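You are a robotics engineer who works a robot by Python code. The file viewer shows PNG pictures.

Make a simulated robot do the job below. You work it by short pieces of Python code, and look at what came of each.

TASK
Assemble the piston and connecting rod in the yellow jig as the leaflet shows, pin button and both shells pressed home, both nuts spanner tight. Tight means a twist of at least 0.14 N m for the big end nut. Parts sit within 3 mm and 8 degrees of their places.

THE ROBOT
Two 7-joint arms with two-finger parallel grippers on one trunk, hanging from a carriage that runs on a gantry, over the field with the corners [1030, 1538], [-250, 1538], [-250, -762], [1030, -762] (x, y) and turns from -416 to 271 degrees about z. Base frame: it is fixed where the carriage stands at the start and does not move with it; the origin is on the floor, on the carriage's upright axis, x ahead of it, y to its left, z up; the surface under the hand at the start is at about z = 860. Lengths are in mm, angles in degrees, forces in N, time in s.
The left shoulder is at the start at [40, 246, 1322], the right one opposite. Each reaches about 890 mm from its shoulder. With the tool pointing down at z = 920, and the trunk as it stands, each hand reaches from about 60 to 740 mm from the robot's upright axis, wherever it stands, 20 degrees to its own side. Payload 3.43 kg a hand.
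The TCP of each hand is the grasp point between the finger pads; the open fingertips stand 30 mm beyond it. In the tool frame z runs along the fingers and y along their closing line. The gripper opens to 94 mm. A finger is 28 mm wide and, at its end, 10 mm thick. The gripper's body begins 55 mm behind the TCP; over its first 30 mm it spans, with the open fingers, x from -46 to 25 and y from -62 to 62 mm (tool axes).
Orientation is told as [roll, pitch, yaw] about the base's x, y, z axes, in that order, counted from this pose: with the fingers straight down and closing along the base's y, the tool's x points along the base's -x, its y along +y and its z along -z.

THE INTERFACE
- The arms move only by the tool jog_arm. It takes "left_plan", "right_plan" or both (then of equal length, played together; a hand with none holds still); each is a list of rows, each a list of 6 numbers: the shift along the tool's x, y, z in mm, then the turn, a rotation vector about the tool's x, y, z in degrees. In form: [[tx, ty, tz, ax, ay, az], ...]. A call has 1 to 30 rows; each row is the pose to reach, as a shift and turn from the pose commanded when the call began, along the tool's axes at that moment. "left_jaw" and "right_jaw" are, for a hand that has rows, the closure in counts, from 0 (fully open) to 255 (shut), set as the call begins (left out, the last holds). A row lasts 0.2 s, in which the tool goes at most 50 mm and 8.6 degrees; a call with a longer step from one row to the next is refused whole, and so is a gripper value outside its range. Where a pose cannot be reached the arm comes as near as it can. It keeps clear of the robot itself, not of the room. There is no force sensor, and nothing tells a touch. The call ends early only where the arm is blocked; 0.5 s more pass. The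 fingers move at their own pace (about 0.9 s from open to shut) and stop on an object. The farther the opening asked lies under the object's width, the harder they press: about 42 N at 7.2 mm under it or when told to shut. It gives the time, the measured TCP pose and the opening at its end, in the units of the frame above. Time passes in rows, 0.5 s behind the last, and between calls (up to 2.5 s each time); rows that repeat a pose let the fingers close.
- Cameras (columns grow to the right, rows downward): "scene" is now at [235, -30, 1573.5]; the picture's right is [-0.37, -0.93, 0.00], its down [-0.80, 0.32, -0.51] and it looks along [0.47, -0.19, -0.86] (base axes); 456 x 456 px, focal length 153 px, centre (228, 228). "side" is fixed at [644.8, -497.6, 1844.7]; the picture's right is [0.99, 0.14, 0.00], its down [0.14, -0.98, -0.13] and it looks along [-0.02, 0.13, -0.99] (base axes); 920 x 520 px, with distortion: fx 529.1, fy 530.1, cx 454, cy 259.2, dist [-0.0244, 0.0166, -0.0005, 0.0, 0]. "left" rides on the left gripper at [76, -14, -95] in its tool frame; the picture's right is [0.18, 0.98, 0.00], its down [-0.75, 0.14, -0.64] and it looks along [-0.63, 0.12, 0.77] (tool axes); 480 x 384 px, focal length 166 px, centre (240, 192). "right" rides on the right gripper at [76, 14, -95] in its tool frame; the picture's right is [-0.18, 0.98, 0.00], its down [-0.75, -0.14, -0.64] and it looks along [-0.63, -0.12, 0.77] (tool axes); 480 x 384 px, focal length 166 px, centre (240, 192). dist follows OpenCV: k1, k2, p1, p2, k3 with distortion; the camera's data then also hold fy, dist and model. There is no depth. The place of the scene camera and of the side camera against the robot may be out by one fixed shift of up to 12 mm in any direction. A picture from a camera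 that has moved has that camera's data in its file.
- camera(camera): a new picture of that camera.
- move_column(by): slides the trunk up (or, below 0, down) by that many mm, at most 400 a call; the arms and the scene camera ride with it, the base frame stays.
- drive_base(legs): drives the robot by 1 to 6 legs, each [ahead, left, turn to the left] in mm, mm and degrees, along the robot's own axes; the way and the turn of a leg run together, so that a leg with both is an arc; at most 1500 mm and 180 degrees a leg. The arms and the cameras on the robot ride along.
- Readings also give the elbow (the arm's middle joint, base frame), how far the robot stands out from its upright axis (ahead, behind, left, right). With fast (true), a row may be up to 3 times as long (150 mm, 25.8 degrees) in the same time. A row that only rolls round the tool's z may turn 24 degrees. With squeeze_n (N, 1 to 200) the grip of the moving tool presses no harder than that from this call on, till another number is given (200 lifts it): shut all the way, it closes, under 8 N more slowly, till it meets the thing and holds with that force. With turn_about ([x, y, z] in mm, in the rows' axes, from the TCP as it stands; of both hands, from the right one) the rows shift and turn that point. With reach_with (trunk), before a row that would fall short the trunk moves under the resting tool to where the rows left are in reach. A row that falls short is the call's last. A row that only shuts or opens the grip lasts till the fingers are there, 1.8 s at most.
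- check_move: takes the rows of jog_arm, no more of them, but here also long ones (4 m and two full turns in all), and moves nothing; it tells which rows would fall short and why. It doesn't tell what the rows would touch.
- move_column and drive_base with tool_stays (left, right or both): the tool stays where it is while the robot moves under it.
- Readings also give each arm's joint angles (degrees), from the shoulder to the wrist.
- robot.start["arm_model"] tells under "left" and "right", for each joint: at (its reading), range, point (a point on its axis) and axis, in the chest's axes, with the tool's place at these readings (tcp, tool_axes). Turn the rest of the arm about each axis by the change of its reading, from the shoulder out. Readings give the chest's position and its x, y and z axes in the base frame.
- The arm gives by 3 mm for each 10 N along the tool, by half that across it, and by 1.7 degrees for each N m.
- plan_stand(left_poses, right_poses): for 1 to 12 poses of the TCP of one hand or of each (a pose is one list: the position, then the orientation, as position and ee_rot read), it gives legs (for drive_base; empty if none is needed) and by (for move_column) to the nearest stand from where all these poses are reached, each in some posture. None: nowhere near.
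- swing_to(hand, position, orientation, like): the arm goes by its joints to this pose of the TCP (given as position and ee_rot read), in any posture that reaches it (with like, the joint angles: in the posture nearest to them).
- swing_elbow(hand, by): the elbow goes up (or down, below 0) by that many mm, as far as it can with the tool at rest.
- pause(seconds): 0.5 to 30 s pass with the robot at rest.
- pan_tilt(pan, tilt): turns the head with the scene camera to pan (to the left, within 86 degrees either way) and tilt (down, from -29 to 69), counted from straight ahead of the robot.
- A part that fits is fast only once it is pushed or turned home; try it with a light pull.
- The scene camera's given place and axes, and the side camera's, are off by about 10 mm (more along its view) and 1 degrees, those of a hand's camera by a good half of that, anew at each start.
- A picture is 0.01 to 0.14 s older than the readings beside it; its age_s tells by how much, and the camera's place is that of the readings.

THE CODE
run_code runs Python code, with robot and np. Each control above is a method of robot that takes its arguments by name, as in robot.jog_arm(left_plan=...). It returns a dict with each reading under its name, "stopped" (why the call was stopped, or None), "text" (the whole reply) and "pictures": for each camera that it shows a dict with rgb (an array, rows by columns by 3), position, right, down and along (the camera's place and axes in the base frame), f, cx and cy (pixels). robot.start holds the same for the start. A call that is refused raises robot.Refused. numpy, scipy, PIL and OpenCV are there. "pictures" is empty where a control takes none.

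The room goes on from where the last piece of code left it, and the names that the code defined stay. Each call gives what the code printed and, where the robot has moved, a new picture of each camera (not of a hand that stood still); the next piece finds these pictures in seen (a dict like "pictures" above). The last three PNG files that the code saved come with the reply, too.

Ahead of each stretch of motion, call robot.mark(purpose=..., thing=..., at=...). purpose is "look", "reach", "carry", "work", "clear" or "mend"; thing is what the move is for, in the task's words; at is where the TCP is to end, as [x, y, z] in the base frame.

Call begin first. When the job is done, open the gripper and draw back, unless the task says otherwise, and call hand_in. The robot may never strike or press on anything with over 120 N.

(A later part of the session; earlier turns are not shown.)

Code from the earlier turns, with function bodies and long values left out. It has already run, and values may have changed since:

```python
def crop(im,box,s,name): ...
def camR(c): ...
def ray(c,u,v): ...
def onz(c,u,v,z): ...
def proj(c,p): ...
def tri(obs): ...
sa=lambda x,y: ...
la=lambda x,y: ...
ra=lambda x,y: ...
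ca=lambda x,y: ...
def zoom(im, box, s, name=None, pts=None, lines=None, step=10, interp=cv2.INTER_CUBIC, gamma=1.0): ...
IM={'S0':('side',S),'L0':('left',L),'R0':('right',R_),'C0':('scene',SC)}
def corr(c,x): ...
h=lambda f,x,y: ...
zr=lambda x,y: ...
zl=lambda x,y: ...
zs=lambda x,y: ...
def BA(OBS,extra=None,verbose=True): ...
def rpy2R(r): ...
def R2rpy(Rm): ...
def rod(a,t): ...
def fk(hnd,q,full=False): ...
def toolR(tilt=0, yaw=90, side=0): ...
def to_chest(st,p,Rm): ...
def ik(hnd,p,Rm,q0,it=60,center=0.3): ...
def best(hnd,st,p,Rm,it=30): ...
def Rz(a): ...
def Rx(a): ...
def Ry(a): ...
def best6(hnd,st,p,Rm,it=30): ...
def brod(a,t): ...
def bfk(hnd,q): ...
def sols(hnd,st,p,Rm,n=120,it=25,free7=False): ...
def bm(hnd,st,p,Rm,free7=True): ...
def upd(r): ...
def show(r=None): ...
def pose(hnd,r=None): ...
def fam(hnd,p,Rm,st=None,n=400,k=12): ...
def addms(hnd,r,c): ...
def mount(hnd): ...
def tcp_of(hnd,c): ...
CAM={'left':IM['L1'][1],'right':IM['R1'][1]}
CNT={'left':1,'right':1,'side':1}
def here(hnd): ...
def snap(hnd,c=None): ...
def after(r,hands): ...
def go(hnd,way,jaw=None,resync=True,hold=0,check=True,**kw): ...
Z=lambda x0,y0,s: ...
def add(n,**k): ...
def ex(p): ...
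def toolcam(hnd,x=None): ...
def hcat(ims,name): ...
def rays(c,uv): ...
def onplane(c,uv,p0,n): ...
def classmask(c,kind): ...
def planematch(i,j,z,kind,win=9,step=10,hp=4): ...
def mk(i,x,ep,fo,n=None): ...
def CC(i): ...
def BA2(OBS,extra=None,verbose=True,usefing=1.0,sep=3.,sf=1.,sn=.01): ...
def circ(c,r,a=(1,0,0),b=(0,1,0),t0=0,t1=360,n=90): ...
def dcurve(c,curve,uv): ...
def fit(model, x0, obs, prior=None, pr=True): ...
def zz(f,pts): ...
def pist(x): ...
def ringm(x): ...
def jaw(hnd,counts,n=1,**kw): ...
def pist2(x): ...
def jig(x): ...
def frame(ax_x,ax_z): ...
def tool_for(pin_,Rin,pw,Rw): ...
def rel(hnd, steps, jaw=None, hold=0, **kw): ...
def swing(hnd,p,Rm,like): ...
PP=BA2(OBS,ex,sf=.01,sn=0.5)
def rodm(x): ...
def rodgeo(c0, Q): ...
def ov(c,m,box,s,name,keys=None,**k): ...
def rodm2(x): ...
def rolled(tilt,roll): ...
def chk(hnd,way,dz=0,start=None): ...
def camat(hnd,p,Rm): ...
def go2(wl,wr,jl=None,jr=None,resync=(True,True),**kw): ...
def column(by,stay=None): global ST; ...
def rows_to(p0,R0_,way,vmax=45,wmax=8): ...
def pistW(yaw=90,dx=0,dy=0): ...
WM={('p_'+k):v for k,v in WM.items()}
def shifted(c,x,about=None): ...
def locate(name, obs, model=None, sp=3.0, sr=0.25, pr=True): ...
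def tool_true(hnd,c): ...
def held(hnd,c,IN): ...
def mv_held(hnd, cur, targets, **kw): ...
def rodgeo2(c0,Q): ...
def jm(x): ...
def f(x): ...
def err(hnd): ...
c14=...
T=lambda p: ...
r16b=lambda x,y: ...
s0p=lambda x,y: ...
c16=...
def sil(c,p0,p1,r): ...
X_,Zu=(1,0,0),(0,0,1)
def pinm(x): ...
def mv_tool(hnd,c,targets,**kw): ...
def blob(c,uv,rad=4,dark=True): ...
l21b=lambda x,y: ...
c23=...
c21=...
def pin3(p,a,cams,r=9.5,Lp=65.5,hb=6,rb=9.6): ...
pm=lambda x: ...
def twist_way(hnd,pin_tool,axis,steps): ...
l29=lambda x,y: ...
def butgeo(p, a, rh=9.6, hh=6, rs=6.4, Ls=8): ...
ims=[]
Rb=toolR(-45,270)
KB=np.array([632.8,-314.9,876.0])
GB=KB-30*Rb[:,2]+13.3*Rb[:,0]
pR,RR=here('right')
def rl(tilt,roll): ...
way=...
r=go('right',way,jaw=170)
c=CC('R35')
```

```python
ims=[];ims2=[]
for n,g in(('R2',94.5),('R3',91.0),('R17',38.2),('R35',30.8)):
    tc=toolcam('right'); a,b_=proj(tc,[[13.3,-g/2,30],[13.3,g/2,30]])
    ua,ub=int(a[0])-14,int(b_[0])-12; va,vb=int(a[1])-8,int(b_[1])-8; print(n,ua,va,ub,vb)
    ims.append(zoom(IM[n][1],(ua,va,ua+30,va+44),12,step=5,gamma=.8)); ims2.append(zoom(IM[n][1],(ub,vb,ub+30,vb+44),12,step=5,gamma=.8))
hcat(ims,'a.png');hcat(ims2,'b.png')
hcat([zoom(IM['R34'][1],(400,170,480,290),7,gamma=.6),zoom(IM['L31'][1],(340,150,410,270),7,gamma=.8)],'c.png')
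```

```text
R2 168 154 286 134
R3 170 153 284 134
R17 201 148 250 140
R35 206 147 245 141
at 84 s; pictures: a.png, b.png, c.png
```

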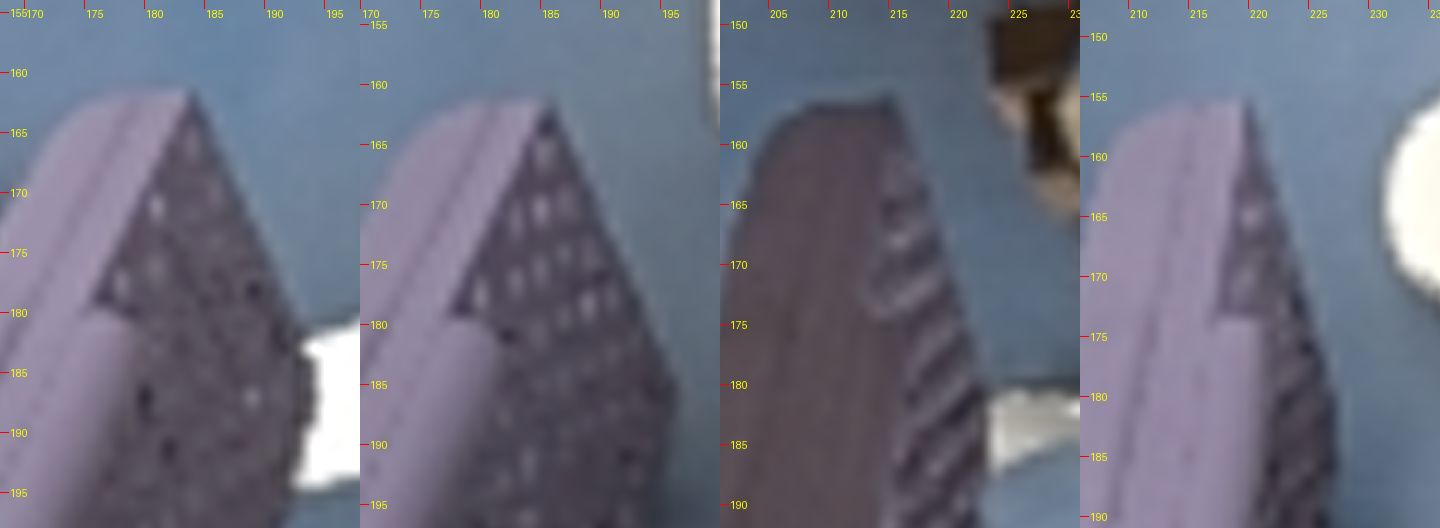

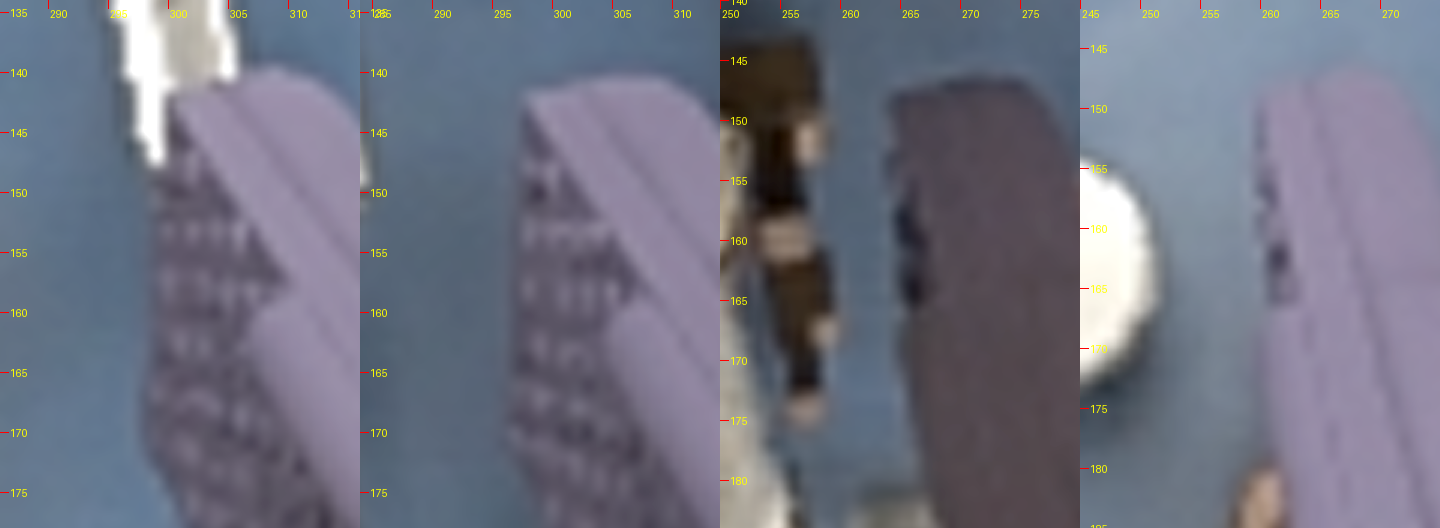

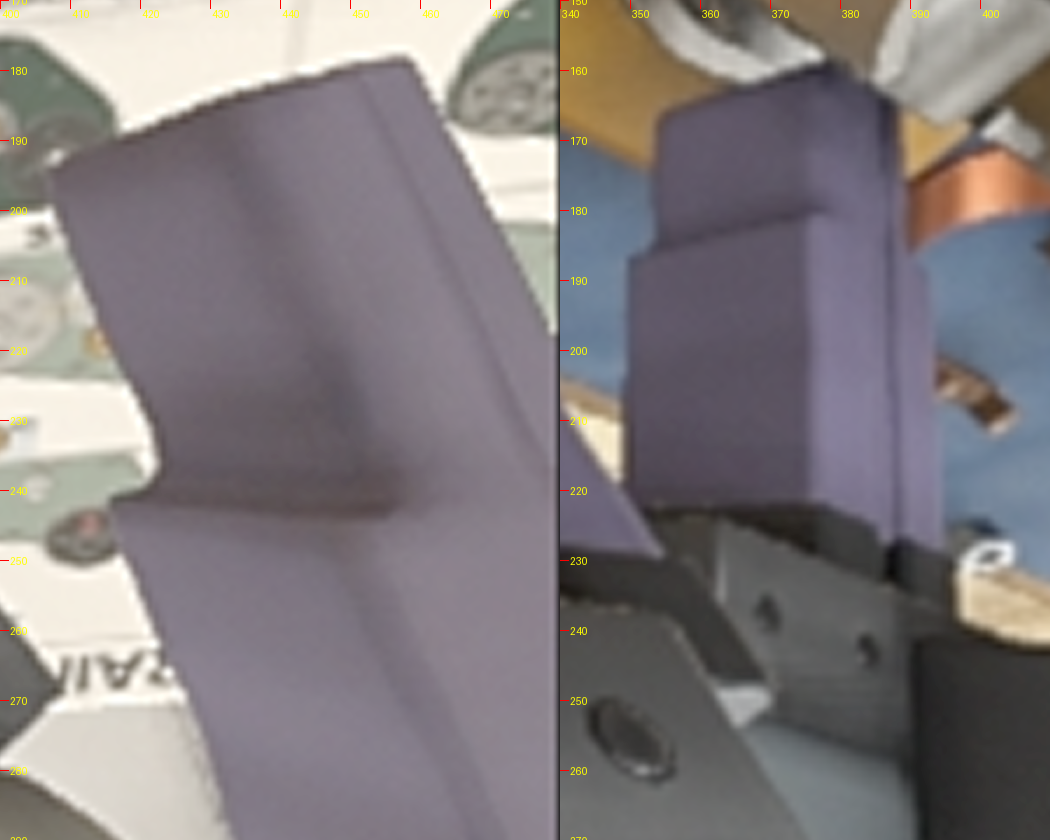

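```python
zoom(IM['L31'][1],(345,135,425,195),15,'a.png',gamma=.7,step=5)
zoom(IM['R34'][1],(0,80,340,200),4.4,'b.png',gamma=.8)
zoom(IM['L29'][1],(325,150,400,205),15,'c.png',gamma=.7,step=5)
```

```text
at 84 s; pictures: a.png, b.png, c.png
```

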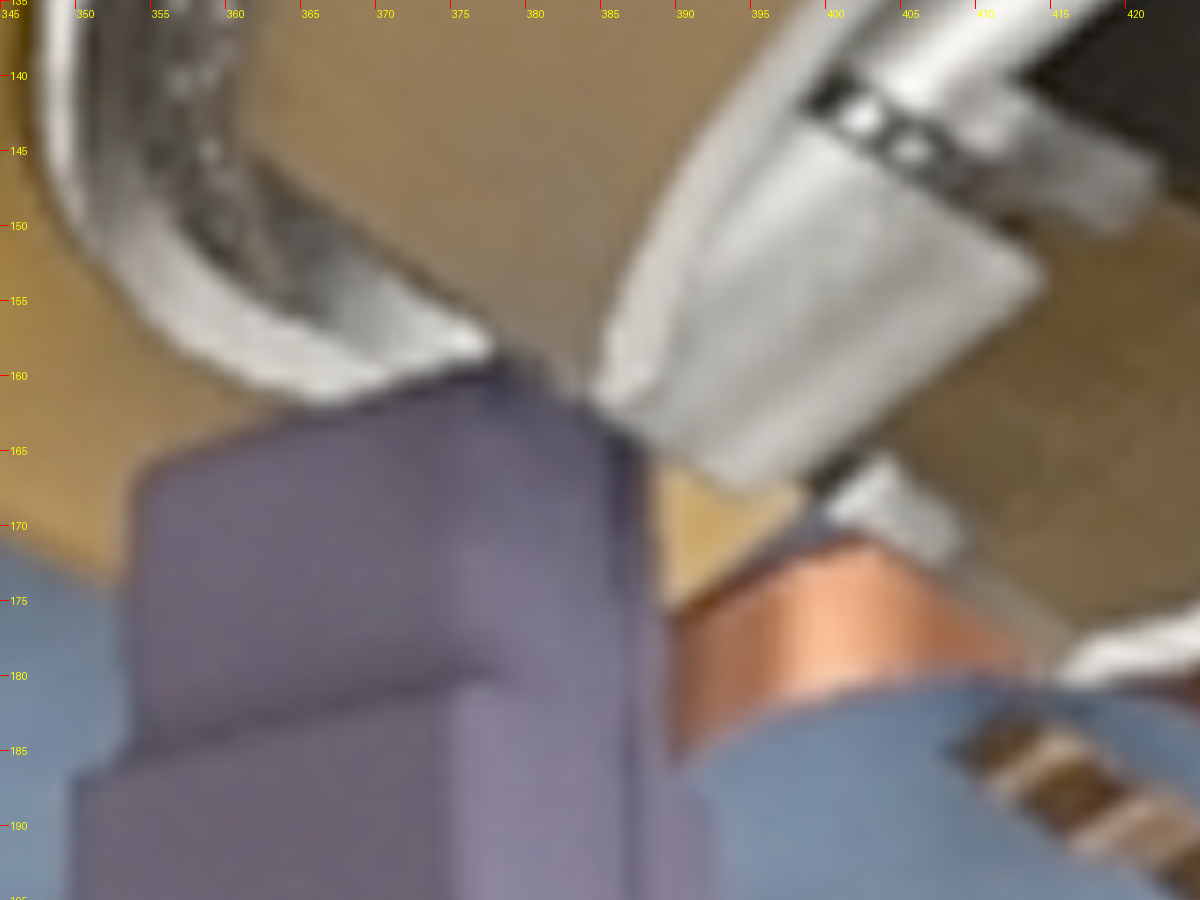

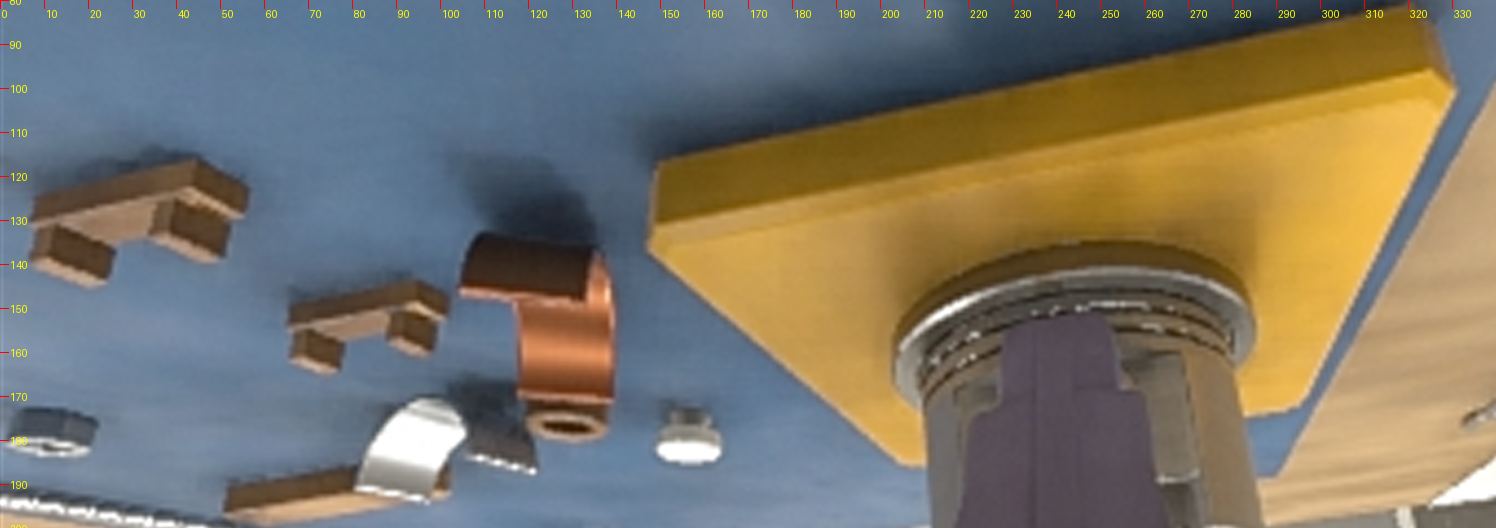

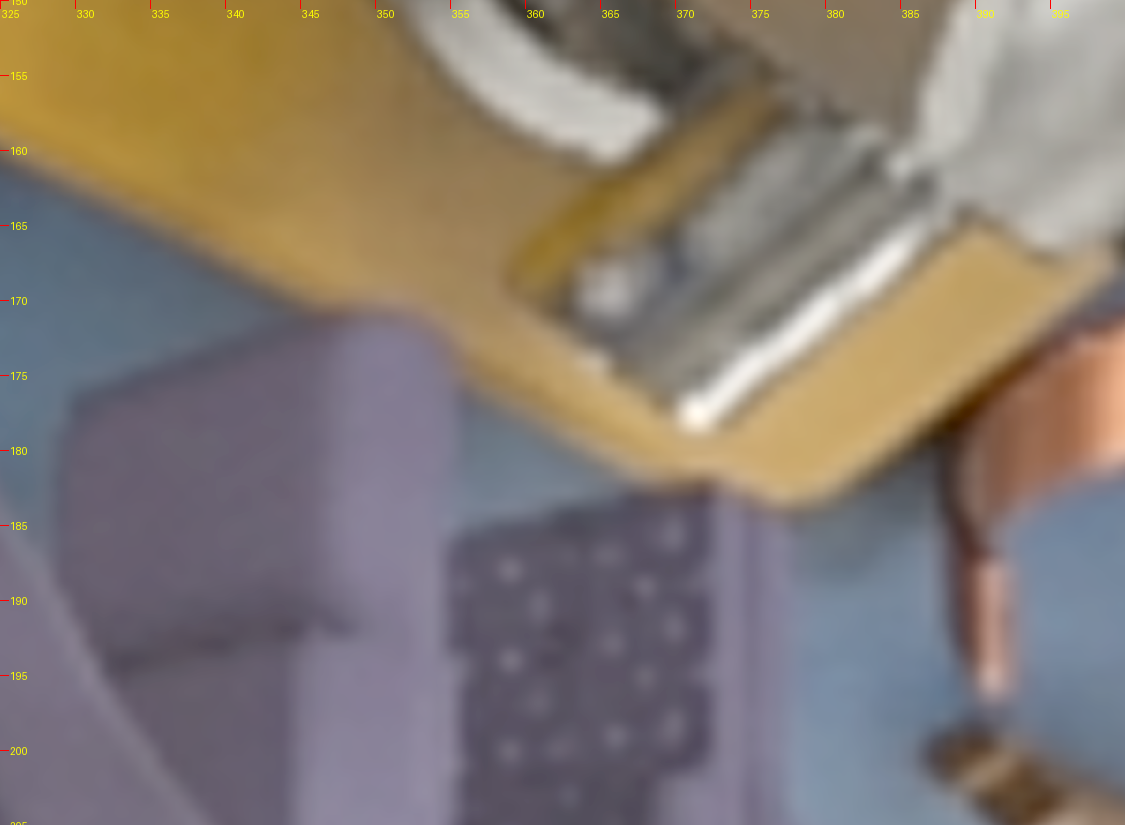

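```python
r34=Z(0,80,4.4); l29c=Z(325,150,15); l31=Z(345,135,15)
WM['baseRear']=np.array([[638.0,-444.2,869.3]])
c34=locate('R34',[('button',[r34(689,449)]),('ring',[r34(567,425)]),('nut2',[r34(50,446)]),('matBL',[r34(1280,475)]),('baseRear',[r34(195,158)]),('p_ringo',zz(r34,[(894,362),(1254,325),(1080,266)]))],sr=.5,sp=4)
pt,Rt=tool_true('right',c34); print('R34 front corner',pt+Rt@[-13.3,0,30],'low corner',pt+Rt@[13.3,0,30],pt,R2rpy(Rt))
c31=locate('L31',[('p_rim',zz(l31,[(602,350),(660,205),(760,55)])),('p_fi',zz(l31,[(830,125),(930,190),(1040,265)])),('p_fo',zz(l31,[(680,462),(735,492)])),('p_ringo',zz(l31,[(40,100),(90,260),(200,360),(320,405)])),('p_e3',[l31(1055,685)]),('nut1',[(401.3,229.3)])],sr=.5)
for x_ in(495,496,497): print('seam front corner from left',onplane(c31,[l31(612,412)],[x_,0,0],[1,0,0])[0])
c=CC('R32'); ob=[]
for k,dk,rad in(('button',False,9),('ring',True,3)): uv=blob(c,proj(c,PP[k])[0]+[1.5,1],rad,dk); ob.append((k,[uv])); print(k,uv)
WM['pinrear']=circ([496,-411.4,922.3],9.4,X_,Zu); r32=Z(205,135,8)
c32=locate('R32',ob[:1]+[('pinrear',zz(r32,[(232,330),(258,275),(315,254),(375,275),(398,330),(372,385),(312,408),(255,385)])),('matFL',[(387.3,9.7)]),('matBL',[(287.5,191)])][:1]+[('p_fo',zz(r32,[(240,460),(290,493),(360,497),(415,465)]))],sr=.3,sp=1.5)
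pt,Rt=tool_true('right',c32)
for nm,a,b_ in(('far',(228.3,182),l29c(718,482)),('near',(221.3,155.3),l29c(448,540))):
    p,e=tri([(c32,*a),(c21,*b_)]); print(nm,p,e,'tool',Rt.T@(p-pt))
```

```text
R34 shift [ 0.96 -2.17 -3.78  0.73 -0.39 -0.28] sd [0.89 0.69 0.84 0.18 0.14 0.16] rms [0.19, 0.3, 0.18, 0.17, 0.64, 0.72]
R34 front corner [ 495.24 -389.53  925.17] low corner [ 495.2  -411.26  909.82] [ 494.99 -417.7   942.  ] [ -0.38 -35.24  89.89]
L31 shift [ 2.25 -2.94 -3.81  0.6  -0.23 -0.01] sd [1.25 1.09 1.31 0.4  0.16 0.15] rms [0.12, 0.29, 0.37, 0.73, 0.47, 0.06]
seam front corner from left [[ 495.   -390.22  929.88]]
seam front corner from left [[ 496.   -390.28  929.03]]
seam front corner from left [[ 497.   -390.34  928.18]]
button [166.19 186.98]
ring [141.82 182.63]
R32 shift [ 2.08  1.43 -1.66 -0.11 -0.13 -0.21] sd [0.66 1.17 0.82 0.27 0.23 0.25] rms [0.09, 0.21, 0.18]
far [ 510.5  -415.47  926.81] [array([ 0.1, -0.2]), array([0.2, 0.1])] tool [-12.2  -14.17  28.23]
near [ 511.8  -433.93  910.84] [array([-0.9,  1.5]), array([-1.1, -0.5])] tool [ 12.06 -15.56  30.91]
at 84 s; pictures: none, as the robot has not moved
```

```python
c35=locate('R35',[('matBL',[(52.5,41.4)]),('matFL',[(57.3,347.4)]),('nut2',[(422.7,209.6)]),('button',[(241.3,163.3)]*1)],sr=.7,sp=4)
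bt=onz(c35,241.3,163.3,883.2); print(bt,tool_true('right',c35)[0],R2rpy(tool_true('right',c35)[1]))
KB=np.array([bt[0]-0.4,bt[1],875.4]); GB=KB-30*Rb[:,2]+13.3*Rb[:,0]
r=mv_tool('right',c35,[(GB-8*Rb[:,2],Rb,10),(GB,Rb,5)])
c=CC('R%d'%CNT['right'])
hcat([zoom(c,(205,140,285,220),10,gamma=.8),zoom(c,(418,196,468,246),8,step=5),zoom(c,(20,20,60,60),8,step=5)],'a.png')
```

```text
R35 shift [ 1.6  -1.29 -1.31 -0.01  0.09  0.03] sd [0.96 0.41 0.37 0.09 0.15 0.08] rms [0.26, 0.42, 0.11, 0.43]
[ 632.33 -314.44  883.2 ] [ 633.9  -344.3   924.38] [  0.08  45.32 -89.42]
R36 t 85.4 stop None tcp [ 629.88 -325.41  905.29] rpy [  0.2   44.93 -89.96] err [-0.95  0.92 -0.64] [ 0.26 -0.19  0.42] gap 30.8 q [23.5, 25.0, -93.7, 75.8, 34.5, -46.5, -113.2]
at 85 s; pictures: scene, right, side, a.png
```

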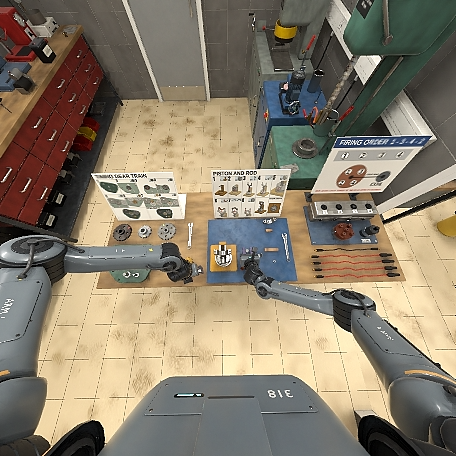

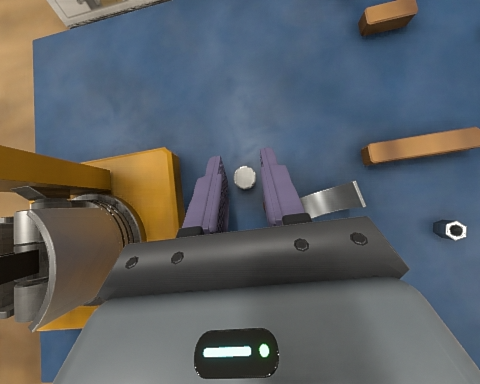

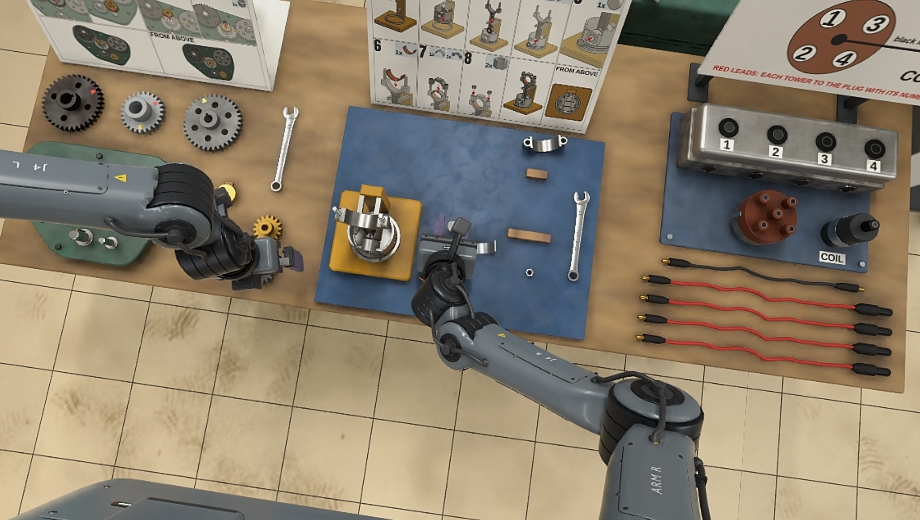

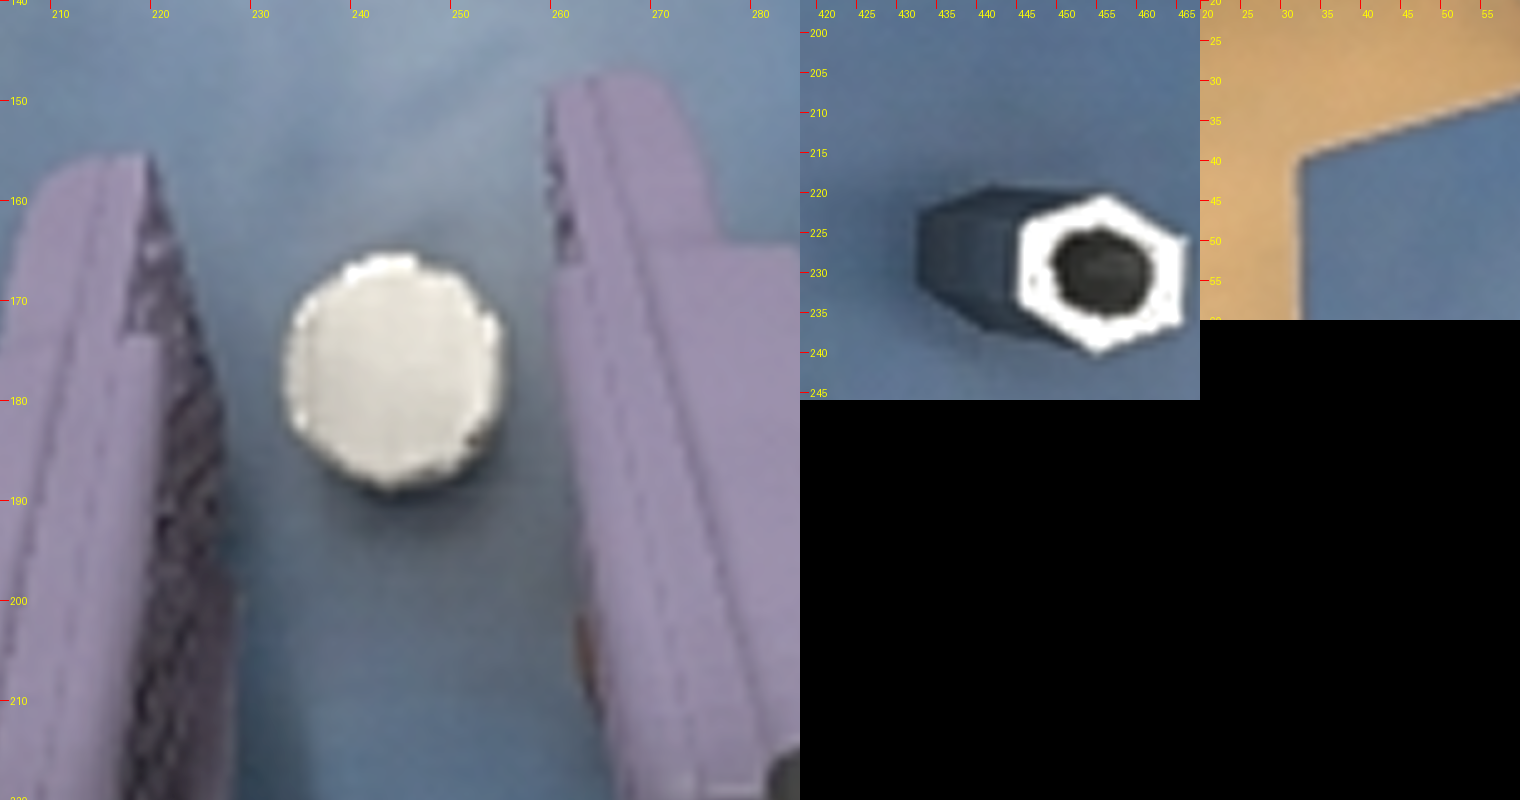

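```python
c36=locate('R36',[('matBL',[(32.2,39.8)]),('nut2',[(455.8,230)]),('button',[(244.3,176.9)])],sr=.3,sp=3)
pt,Rt=tool_true('right',c36); bt=onz(c36,244.3,176.9,883.2); K=pt+Rt@[-13.3,0,30]; print('corner',K,'button',bt,R2rpy(Rt))
d=np.array([0,bt[1]-K[1],875.4-K[2]]); print(d)
if np.linalg.norm(d)>0.9: r=rel('right',[(d,3)])
r=jaw('right',255)
zoom(CAM['right'],(205,140,285,220),10,'a.png',gamma=.8)
```

```text
R36 shift [ 2.08 -2.08  0.25  0.07  0.13  0.05] sd [0.61 0.66 0.34 0.25 0.19 0.06] rms [0.03, 0.02, 0.05]
corner [ 631.69 -315.54  874.97] button [ 632.71 -314.86  883.2 ] [  0.01  45.01 -90.04]
[0.   0.67 0.43]
R37 t 86.2 stop None tcp [ 631.05 -325.84  906.34] rpy [ -0.65  44.88 -90.62] err [0.22 0.49 0.4 ] [0.2  0.4  0.36] gap 17.7 q [23.4, 25.4, -93.5, 76.1, 34.2, -46.0, -112.8]
at 86 s; pictures: scene, right, side, a.png
```

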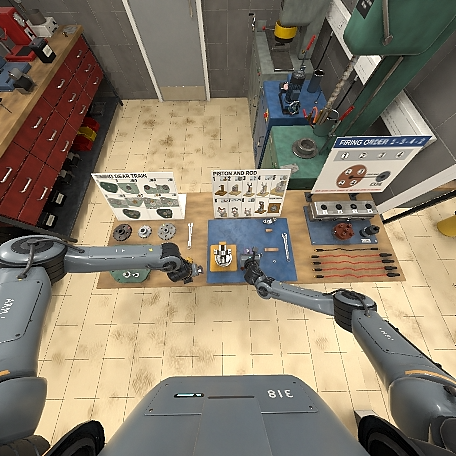

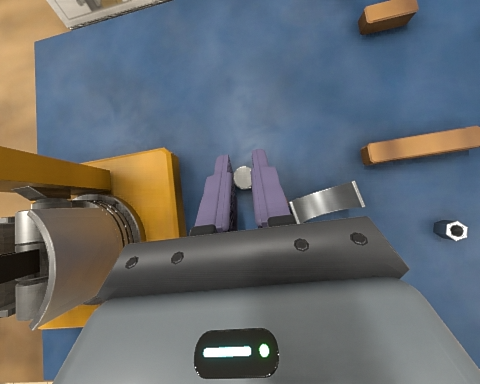

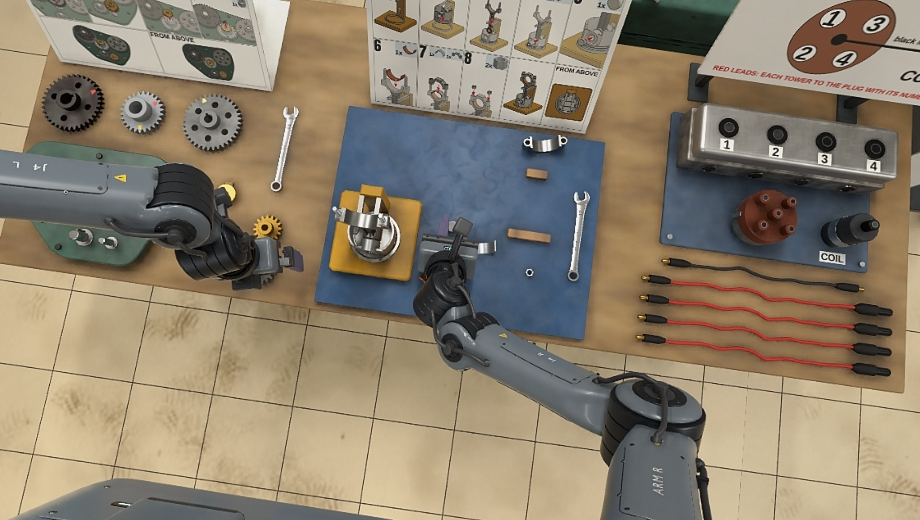

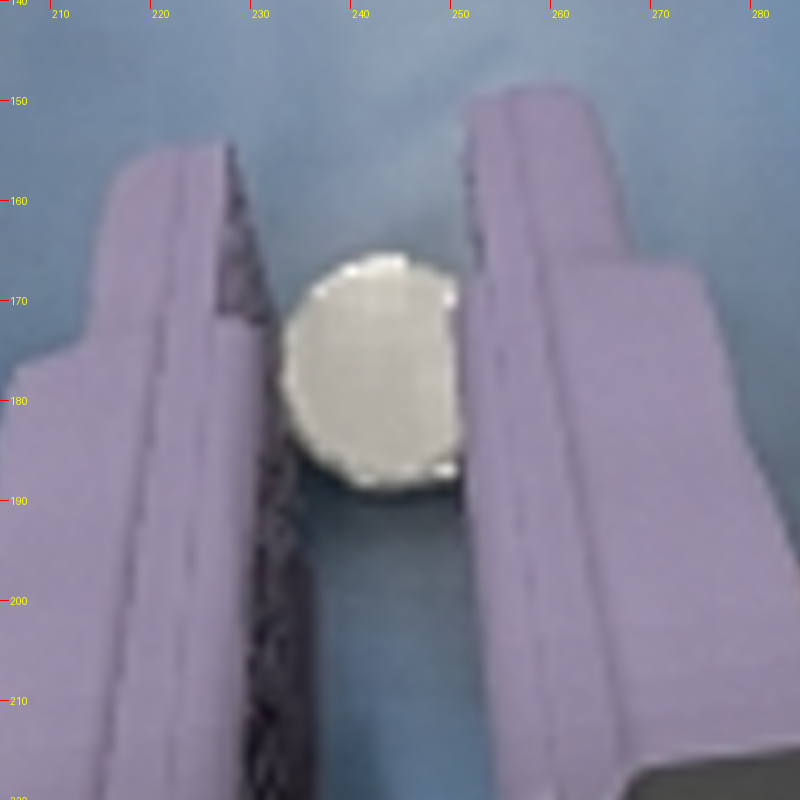

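```python
BUT_IN=(Rt.T@(bt-pt)*[1,0,1]+[0,0.4,0],Rt.T@frame([1,0,0],[0,0,-1])); print(BUT_IN)
Qb=frame([-1,0,0],[0,1,0]); pb,Rbf=tool_for(*BUT_IN,[496,-415,922.5],Qb); print(pb,R2rpy(Rbf))
pR,RR=here('right')
robot.mark(purpose='carry',thing='pin button',at=[float(a) for a in pb+[0,16,0]])
way=[(pR+[0,-8,22],RR,24),([632,-385,975],rl(45,-148)),([615,-425,985],rl(45,-84)),([550,-455,965],rl(45,-20)),(pb+[-1.5,0,0],Rbf,22)]
r=go('right',way)
if r:
    nL=snap('left'); hcat([zoom(CAM['right'],(215,145,275,226),10,gamma=.7), zoom(CAM['left'],(330,130,420,215),10,gamma=.7)],'a.png')
```

```text
(array([-7.01,  0.4 , 24.66]), array([[ 0.  , -0.71, -0.71],
       [ 1.  ,  0.  , -0.  ],
       [ 0.  , -0.71,  0.71]]))
[ 496.41 -437.39  934.99] [  0.06 -44.99  89.96]
R38 t 91.5 stop None tcp [ 496.08 -436.46  935.25] rpy [ -0.6  -44.73  90.2 ] err [1.17 0.93 0.27] [-0.26 -0.47 -0.23] gap 17.7 q [-11.7, -1.1, -59.6, 75.9, 53.7, -25.8, 11.8]
at 91 s; pictures: scene, right, side, a.png
```

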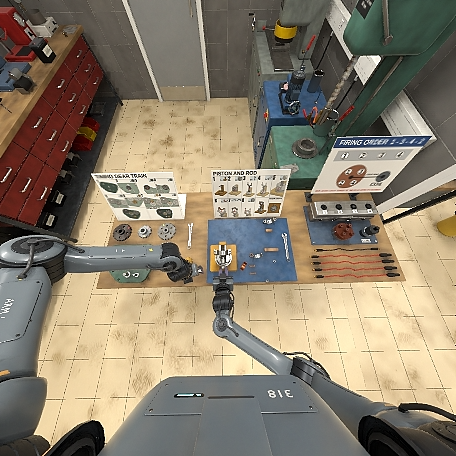

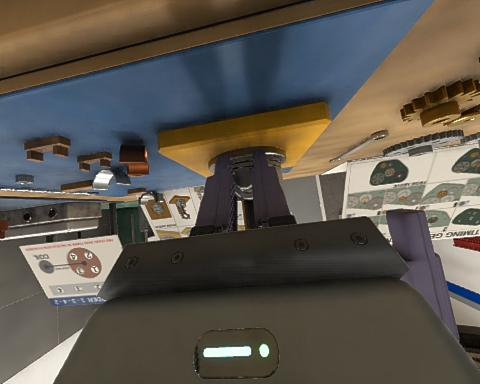

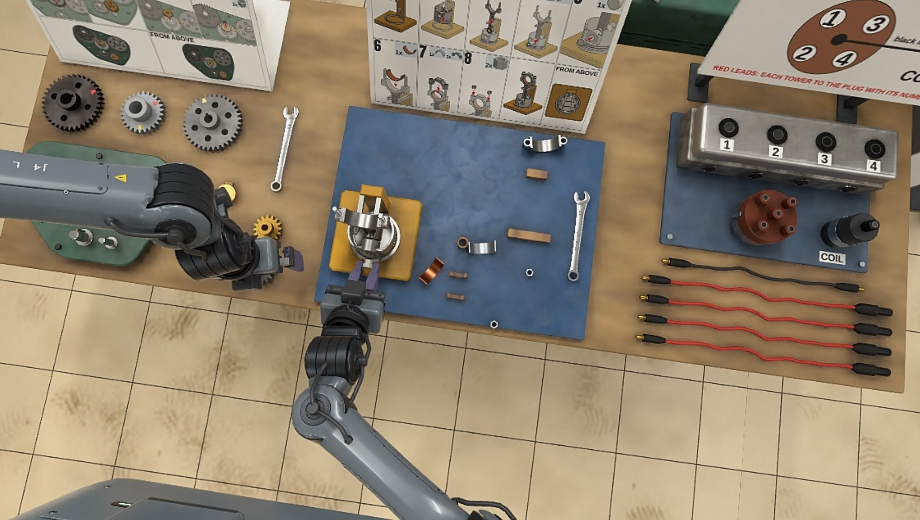

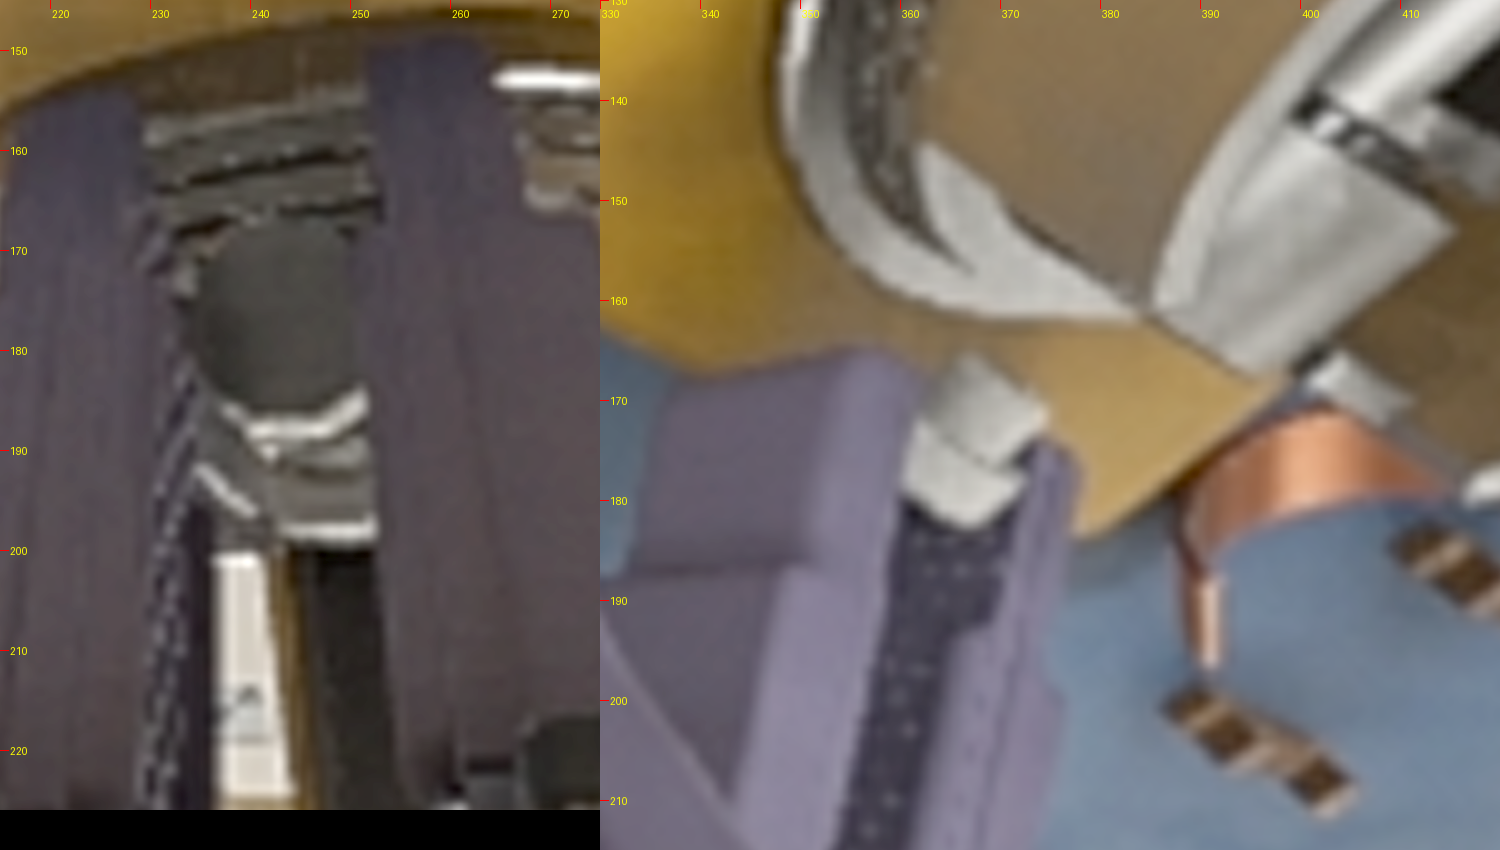

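```python
import inspect
c38=CC('R38'); c32=CC('L32')
bg=butgeo([496,-415,922.5],[0,1,0])
mouth={'m':circ(np.array([496,-391,922.3]),6.5,np.array([1,0,0.]),np.array([0,0,1.])),'mo':circ(np.array([496,-391,922.3]),10,np.array([1,0,0.]),np.array([0,0,1.]))}
A=zoom(c38,(200,130,290,220),10,None,gamma=0.8)
B=ov(c38,{**WM,**bg,**mouth},(200,130,290,220),10,None,keys=['p_rim','p_no','p_ni','p_e1','p_e2','p_e3','p_e4','p_ringo','top','hb','s1','m'],gamma=0.8)
hcat([A,B]).save('a.png') if 0 else None
A.save('a.png');B.save('b.png')
zoom(c32,(330,110,430,210),9,'c.png',gamma=0.8)
```

```text
at 91 s; pictures: a.png, b.png, c.png
```

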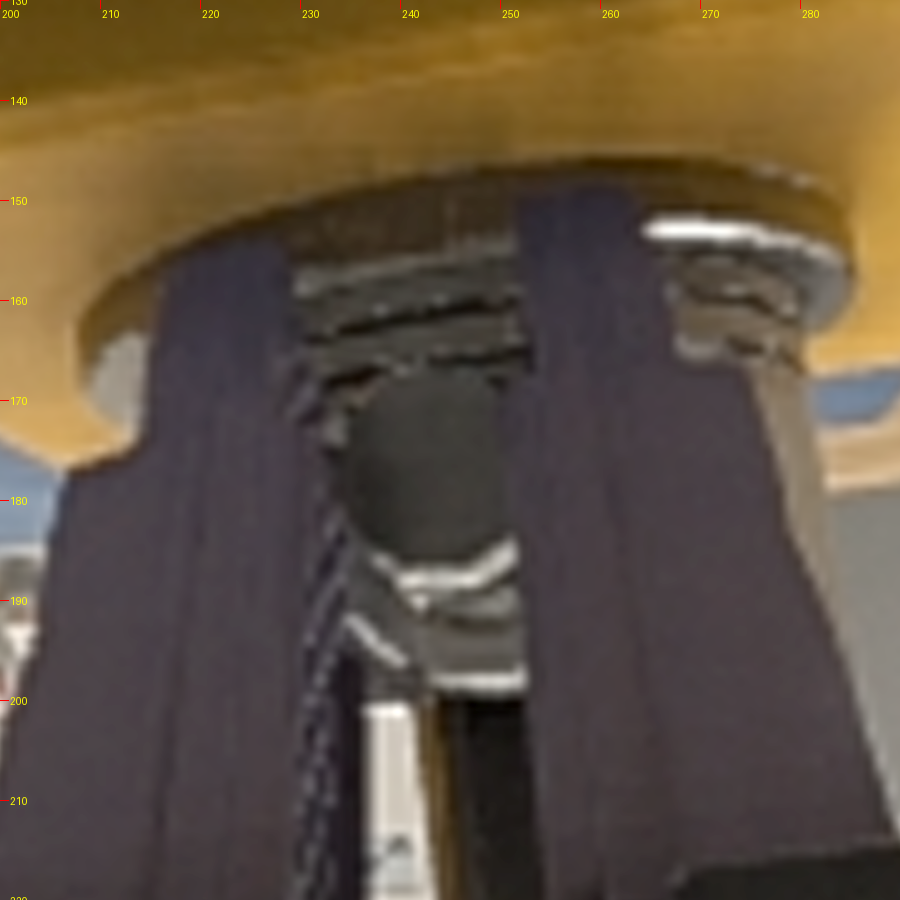

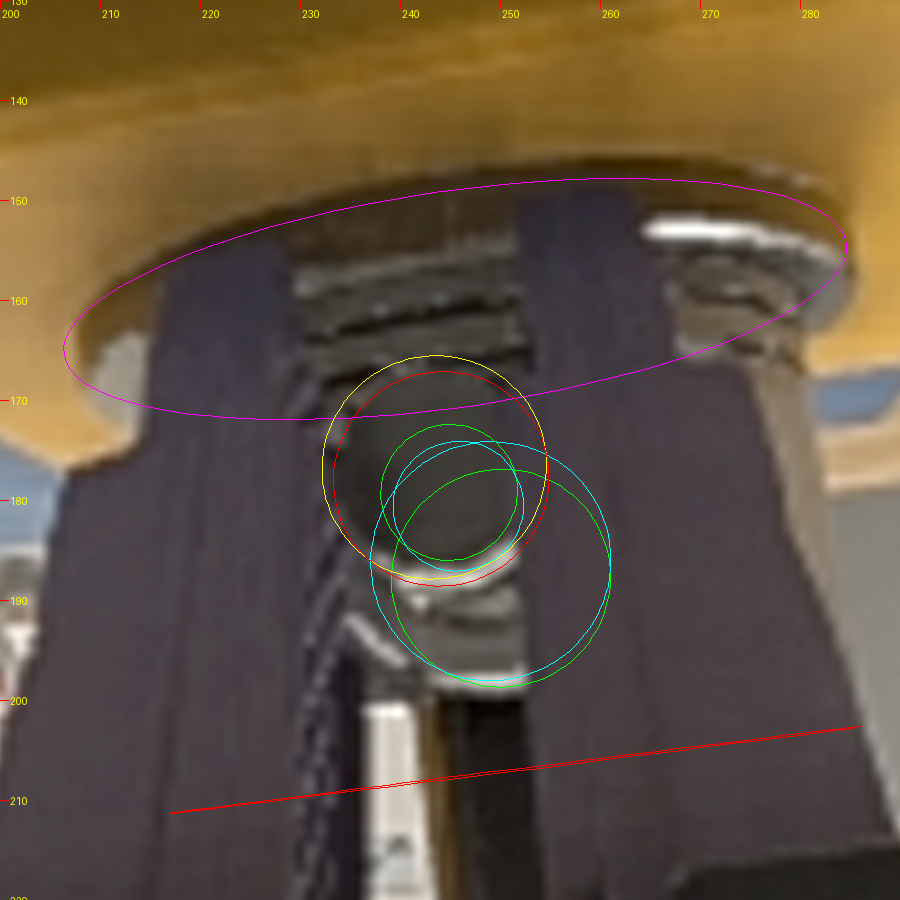

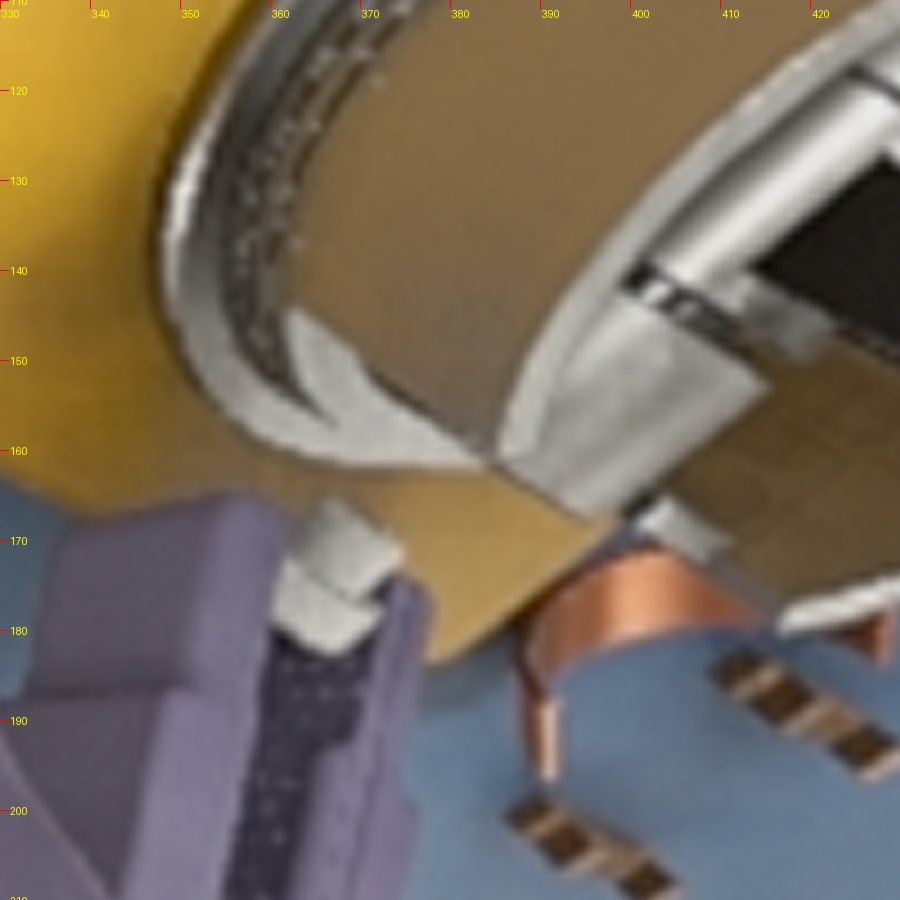

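```python
for k in ['p_no','p_noi','p_ni','p_fi','p_fii','p_fo','p_ringo','p_rim','p_e1','p_e2','p_e3','p_e4']:
    v=np.array(WM[k]); print(k,v.min(0).round(1),v.max(0).round(1))
zoom(c38,(160,100,330,290),5.5,'a.png',gamma=0.8,lines=[proj(c38,WM[k]) for k in ['p_rim','p_fo','p_ringo','p_e1','p_e2','p_e3','p_e4']],pts=[proj(c38,WM[k][None])[0] for k in ['prongL','prongR','ptipL','ptipR']])
print(c31['position'],c32['position'],c21['position'])
zoom(c31 if 0 else c32,(300,60,480,240),5.5,'b.png',gamma=0.8,lines=[proj(c31,WM[k]) for k in ['p_rim','p_no','p_ringo','p_e1','p_e2','p_e3','p_e4']]+[proj(c31,v) for v in bg.values()]+[proj(c31,mouth['m'])])
```

```text
p_no [ 480.8 -325.   907.3] [ 511.2 -325.   937.7]
p_noi [ 485.9 -325.   912.4] [ 506.1 -325.   932.6]
p_ni [ 480.8 -345.6  907.3] [ 511.2 -345.6  937.7]
p_fi [ 480.8 -370.4  907.3] [ 511.2 -370.4  937.7]
p_fii [ 485.9 -370.4  912.4] [ 506.1 -370.4  932.6]
p_fo [ 480.8 -391.   907.3] [ 511.2 -391.   937.7]
p_ringo [ 449.7 -404.3  895. ] [ 542.3 -311.7  895. ]
p_rim [ 456. -398.  949.] [ 536. -318.  949.]
p_e1 -326.9 949.0
p_e2 -389.1 949.0
p_e3 -389.1 949.0
p_e4 -326.9 949.0
Traceback (most recent call last):
  File "code86", line 3, in <module>
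    zoom(c38,(160,100,330,290),5.5,'a.png',gamma=0.8,lines=[proj(c38,WM[k]) for k in ['p_rim','p_fo','p_ringo','p_e1','p_e2','p_e3','p_e4']],pts=[proj(c38,WM[k][None])[0] for k in ['prongL','prongR','ptipL','ptipR']])
                                                                                                                                                  ~~~~^^^^^^^^^^^^^^^^^
  File "code3", line 19, in proj
    x=q[:,0]/q[:,2]; y=q[:,1]/q[:,2]
             ~^^^^^
IndexError: index 2 is out of bounds for axis 1 with size 1
at 91 s; pictures: none, as the robot has not moved
```

```python
for k in ['p_e1','p_e2','p_e3','p_e4','ptipL','ptipR','prongL']: print(k,np.array(WM[k]).shape,np.atleast_2d(WM[k])[[0,-1]])
def L_(c,keys,m=None):
    m=m or WM
    return [proj(c,np.atleast_2d(m[k])) for k in keys if len(np.atleast_2d(m[k]))>1]
zoom(c38,(160,100,330,290),5.5,'a.png',gamma=0.8,lines=L_(c38,['p_rim','p_fo','p_ringo']),pts=[proj(c38,np.atleast_2d(WM[k]))[0] for k in ['prongL','prongR','ptipL','ptipR','p_e1','p_e2','p_e3','p_e4']])
print(c31['position'],c32['position'],c21['position'])
zoom(c32,(300,60,480,240),5.5,'b.png',gamma=0.8,lines=L_(c31,['p_rim','p_fo','p_ringo'])+[proj(c31,v) for v in bg.values()]+[proj(c31,mouth['m'])])
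```

```text
p_e1 (3,) [[ 470.85 -326.89  949.  ]
 [ 470.85 -326.89  949.  ]]
p_e2 (3,) [[ 470.85 -389.11  949.  ]
 [ 470.85 -389.11  949.  ]]
p_e3 (3,) [[ 521.15 -389.11  949.  ]
 [ 521.15 -389.11  949.  ]]
p_e4 (3,) [[ 521.15 -326.89  949.  ]
 [ 521.15 -326.89  949.  ]]
ptipL (1, 3) [[ 478.2 -373.8 1004.5]
 [ 478.2 -373.8 1004.5]]
ptipR (1, 3) [[ 513.8 -373.8 1004.5]
 [ 513.8 -373.8 1004.5]]
prongL (1, 3) [[ 478.99 -373.83 1004.59]
 [ 478.99 -373.83 1004.59]]
[ 312.75 -379.67 1084.17] [ 310.9  -377.13 1087.89] [ 314.59 -379.52 1083.91]
at 91 s; pictures: a.png, b.png
```

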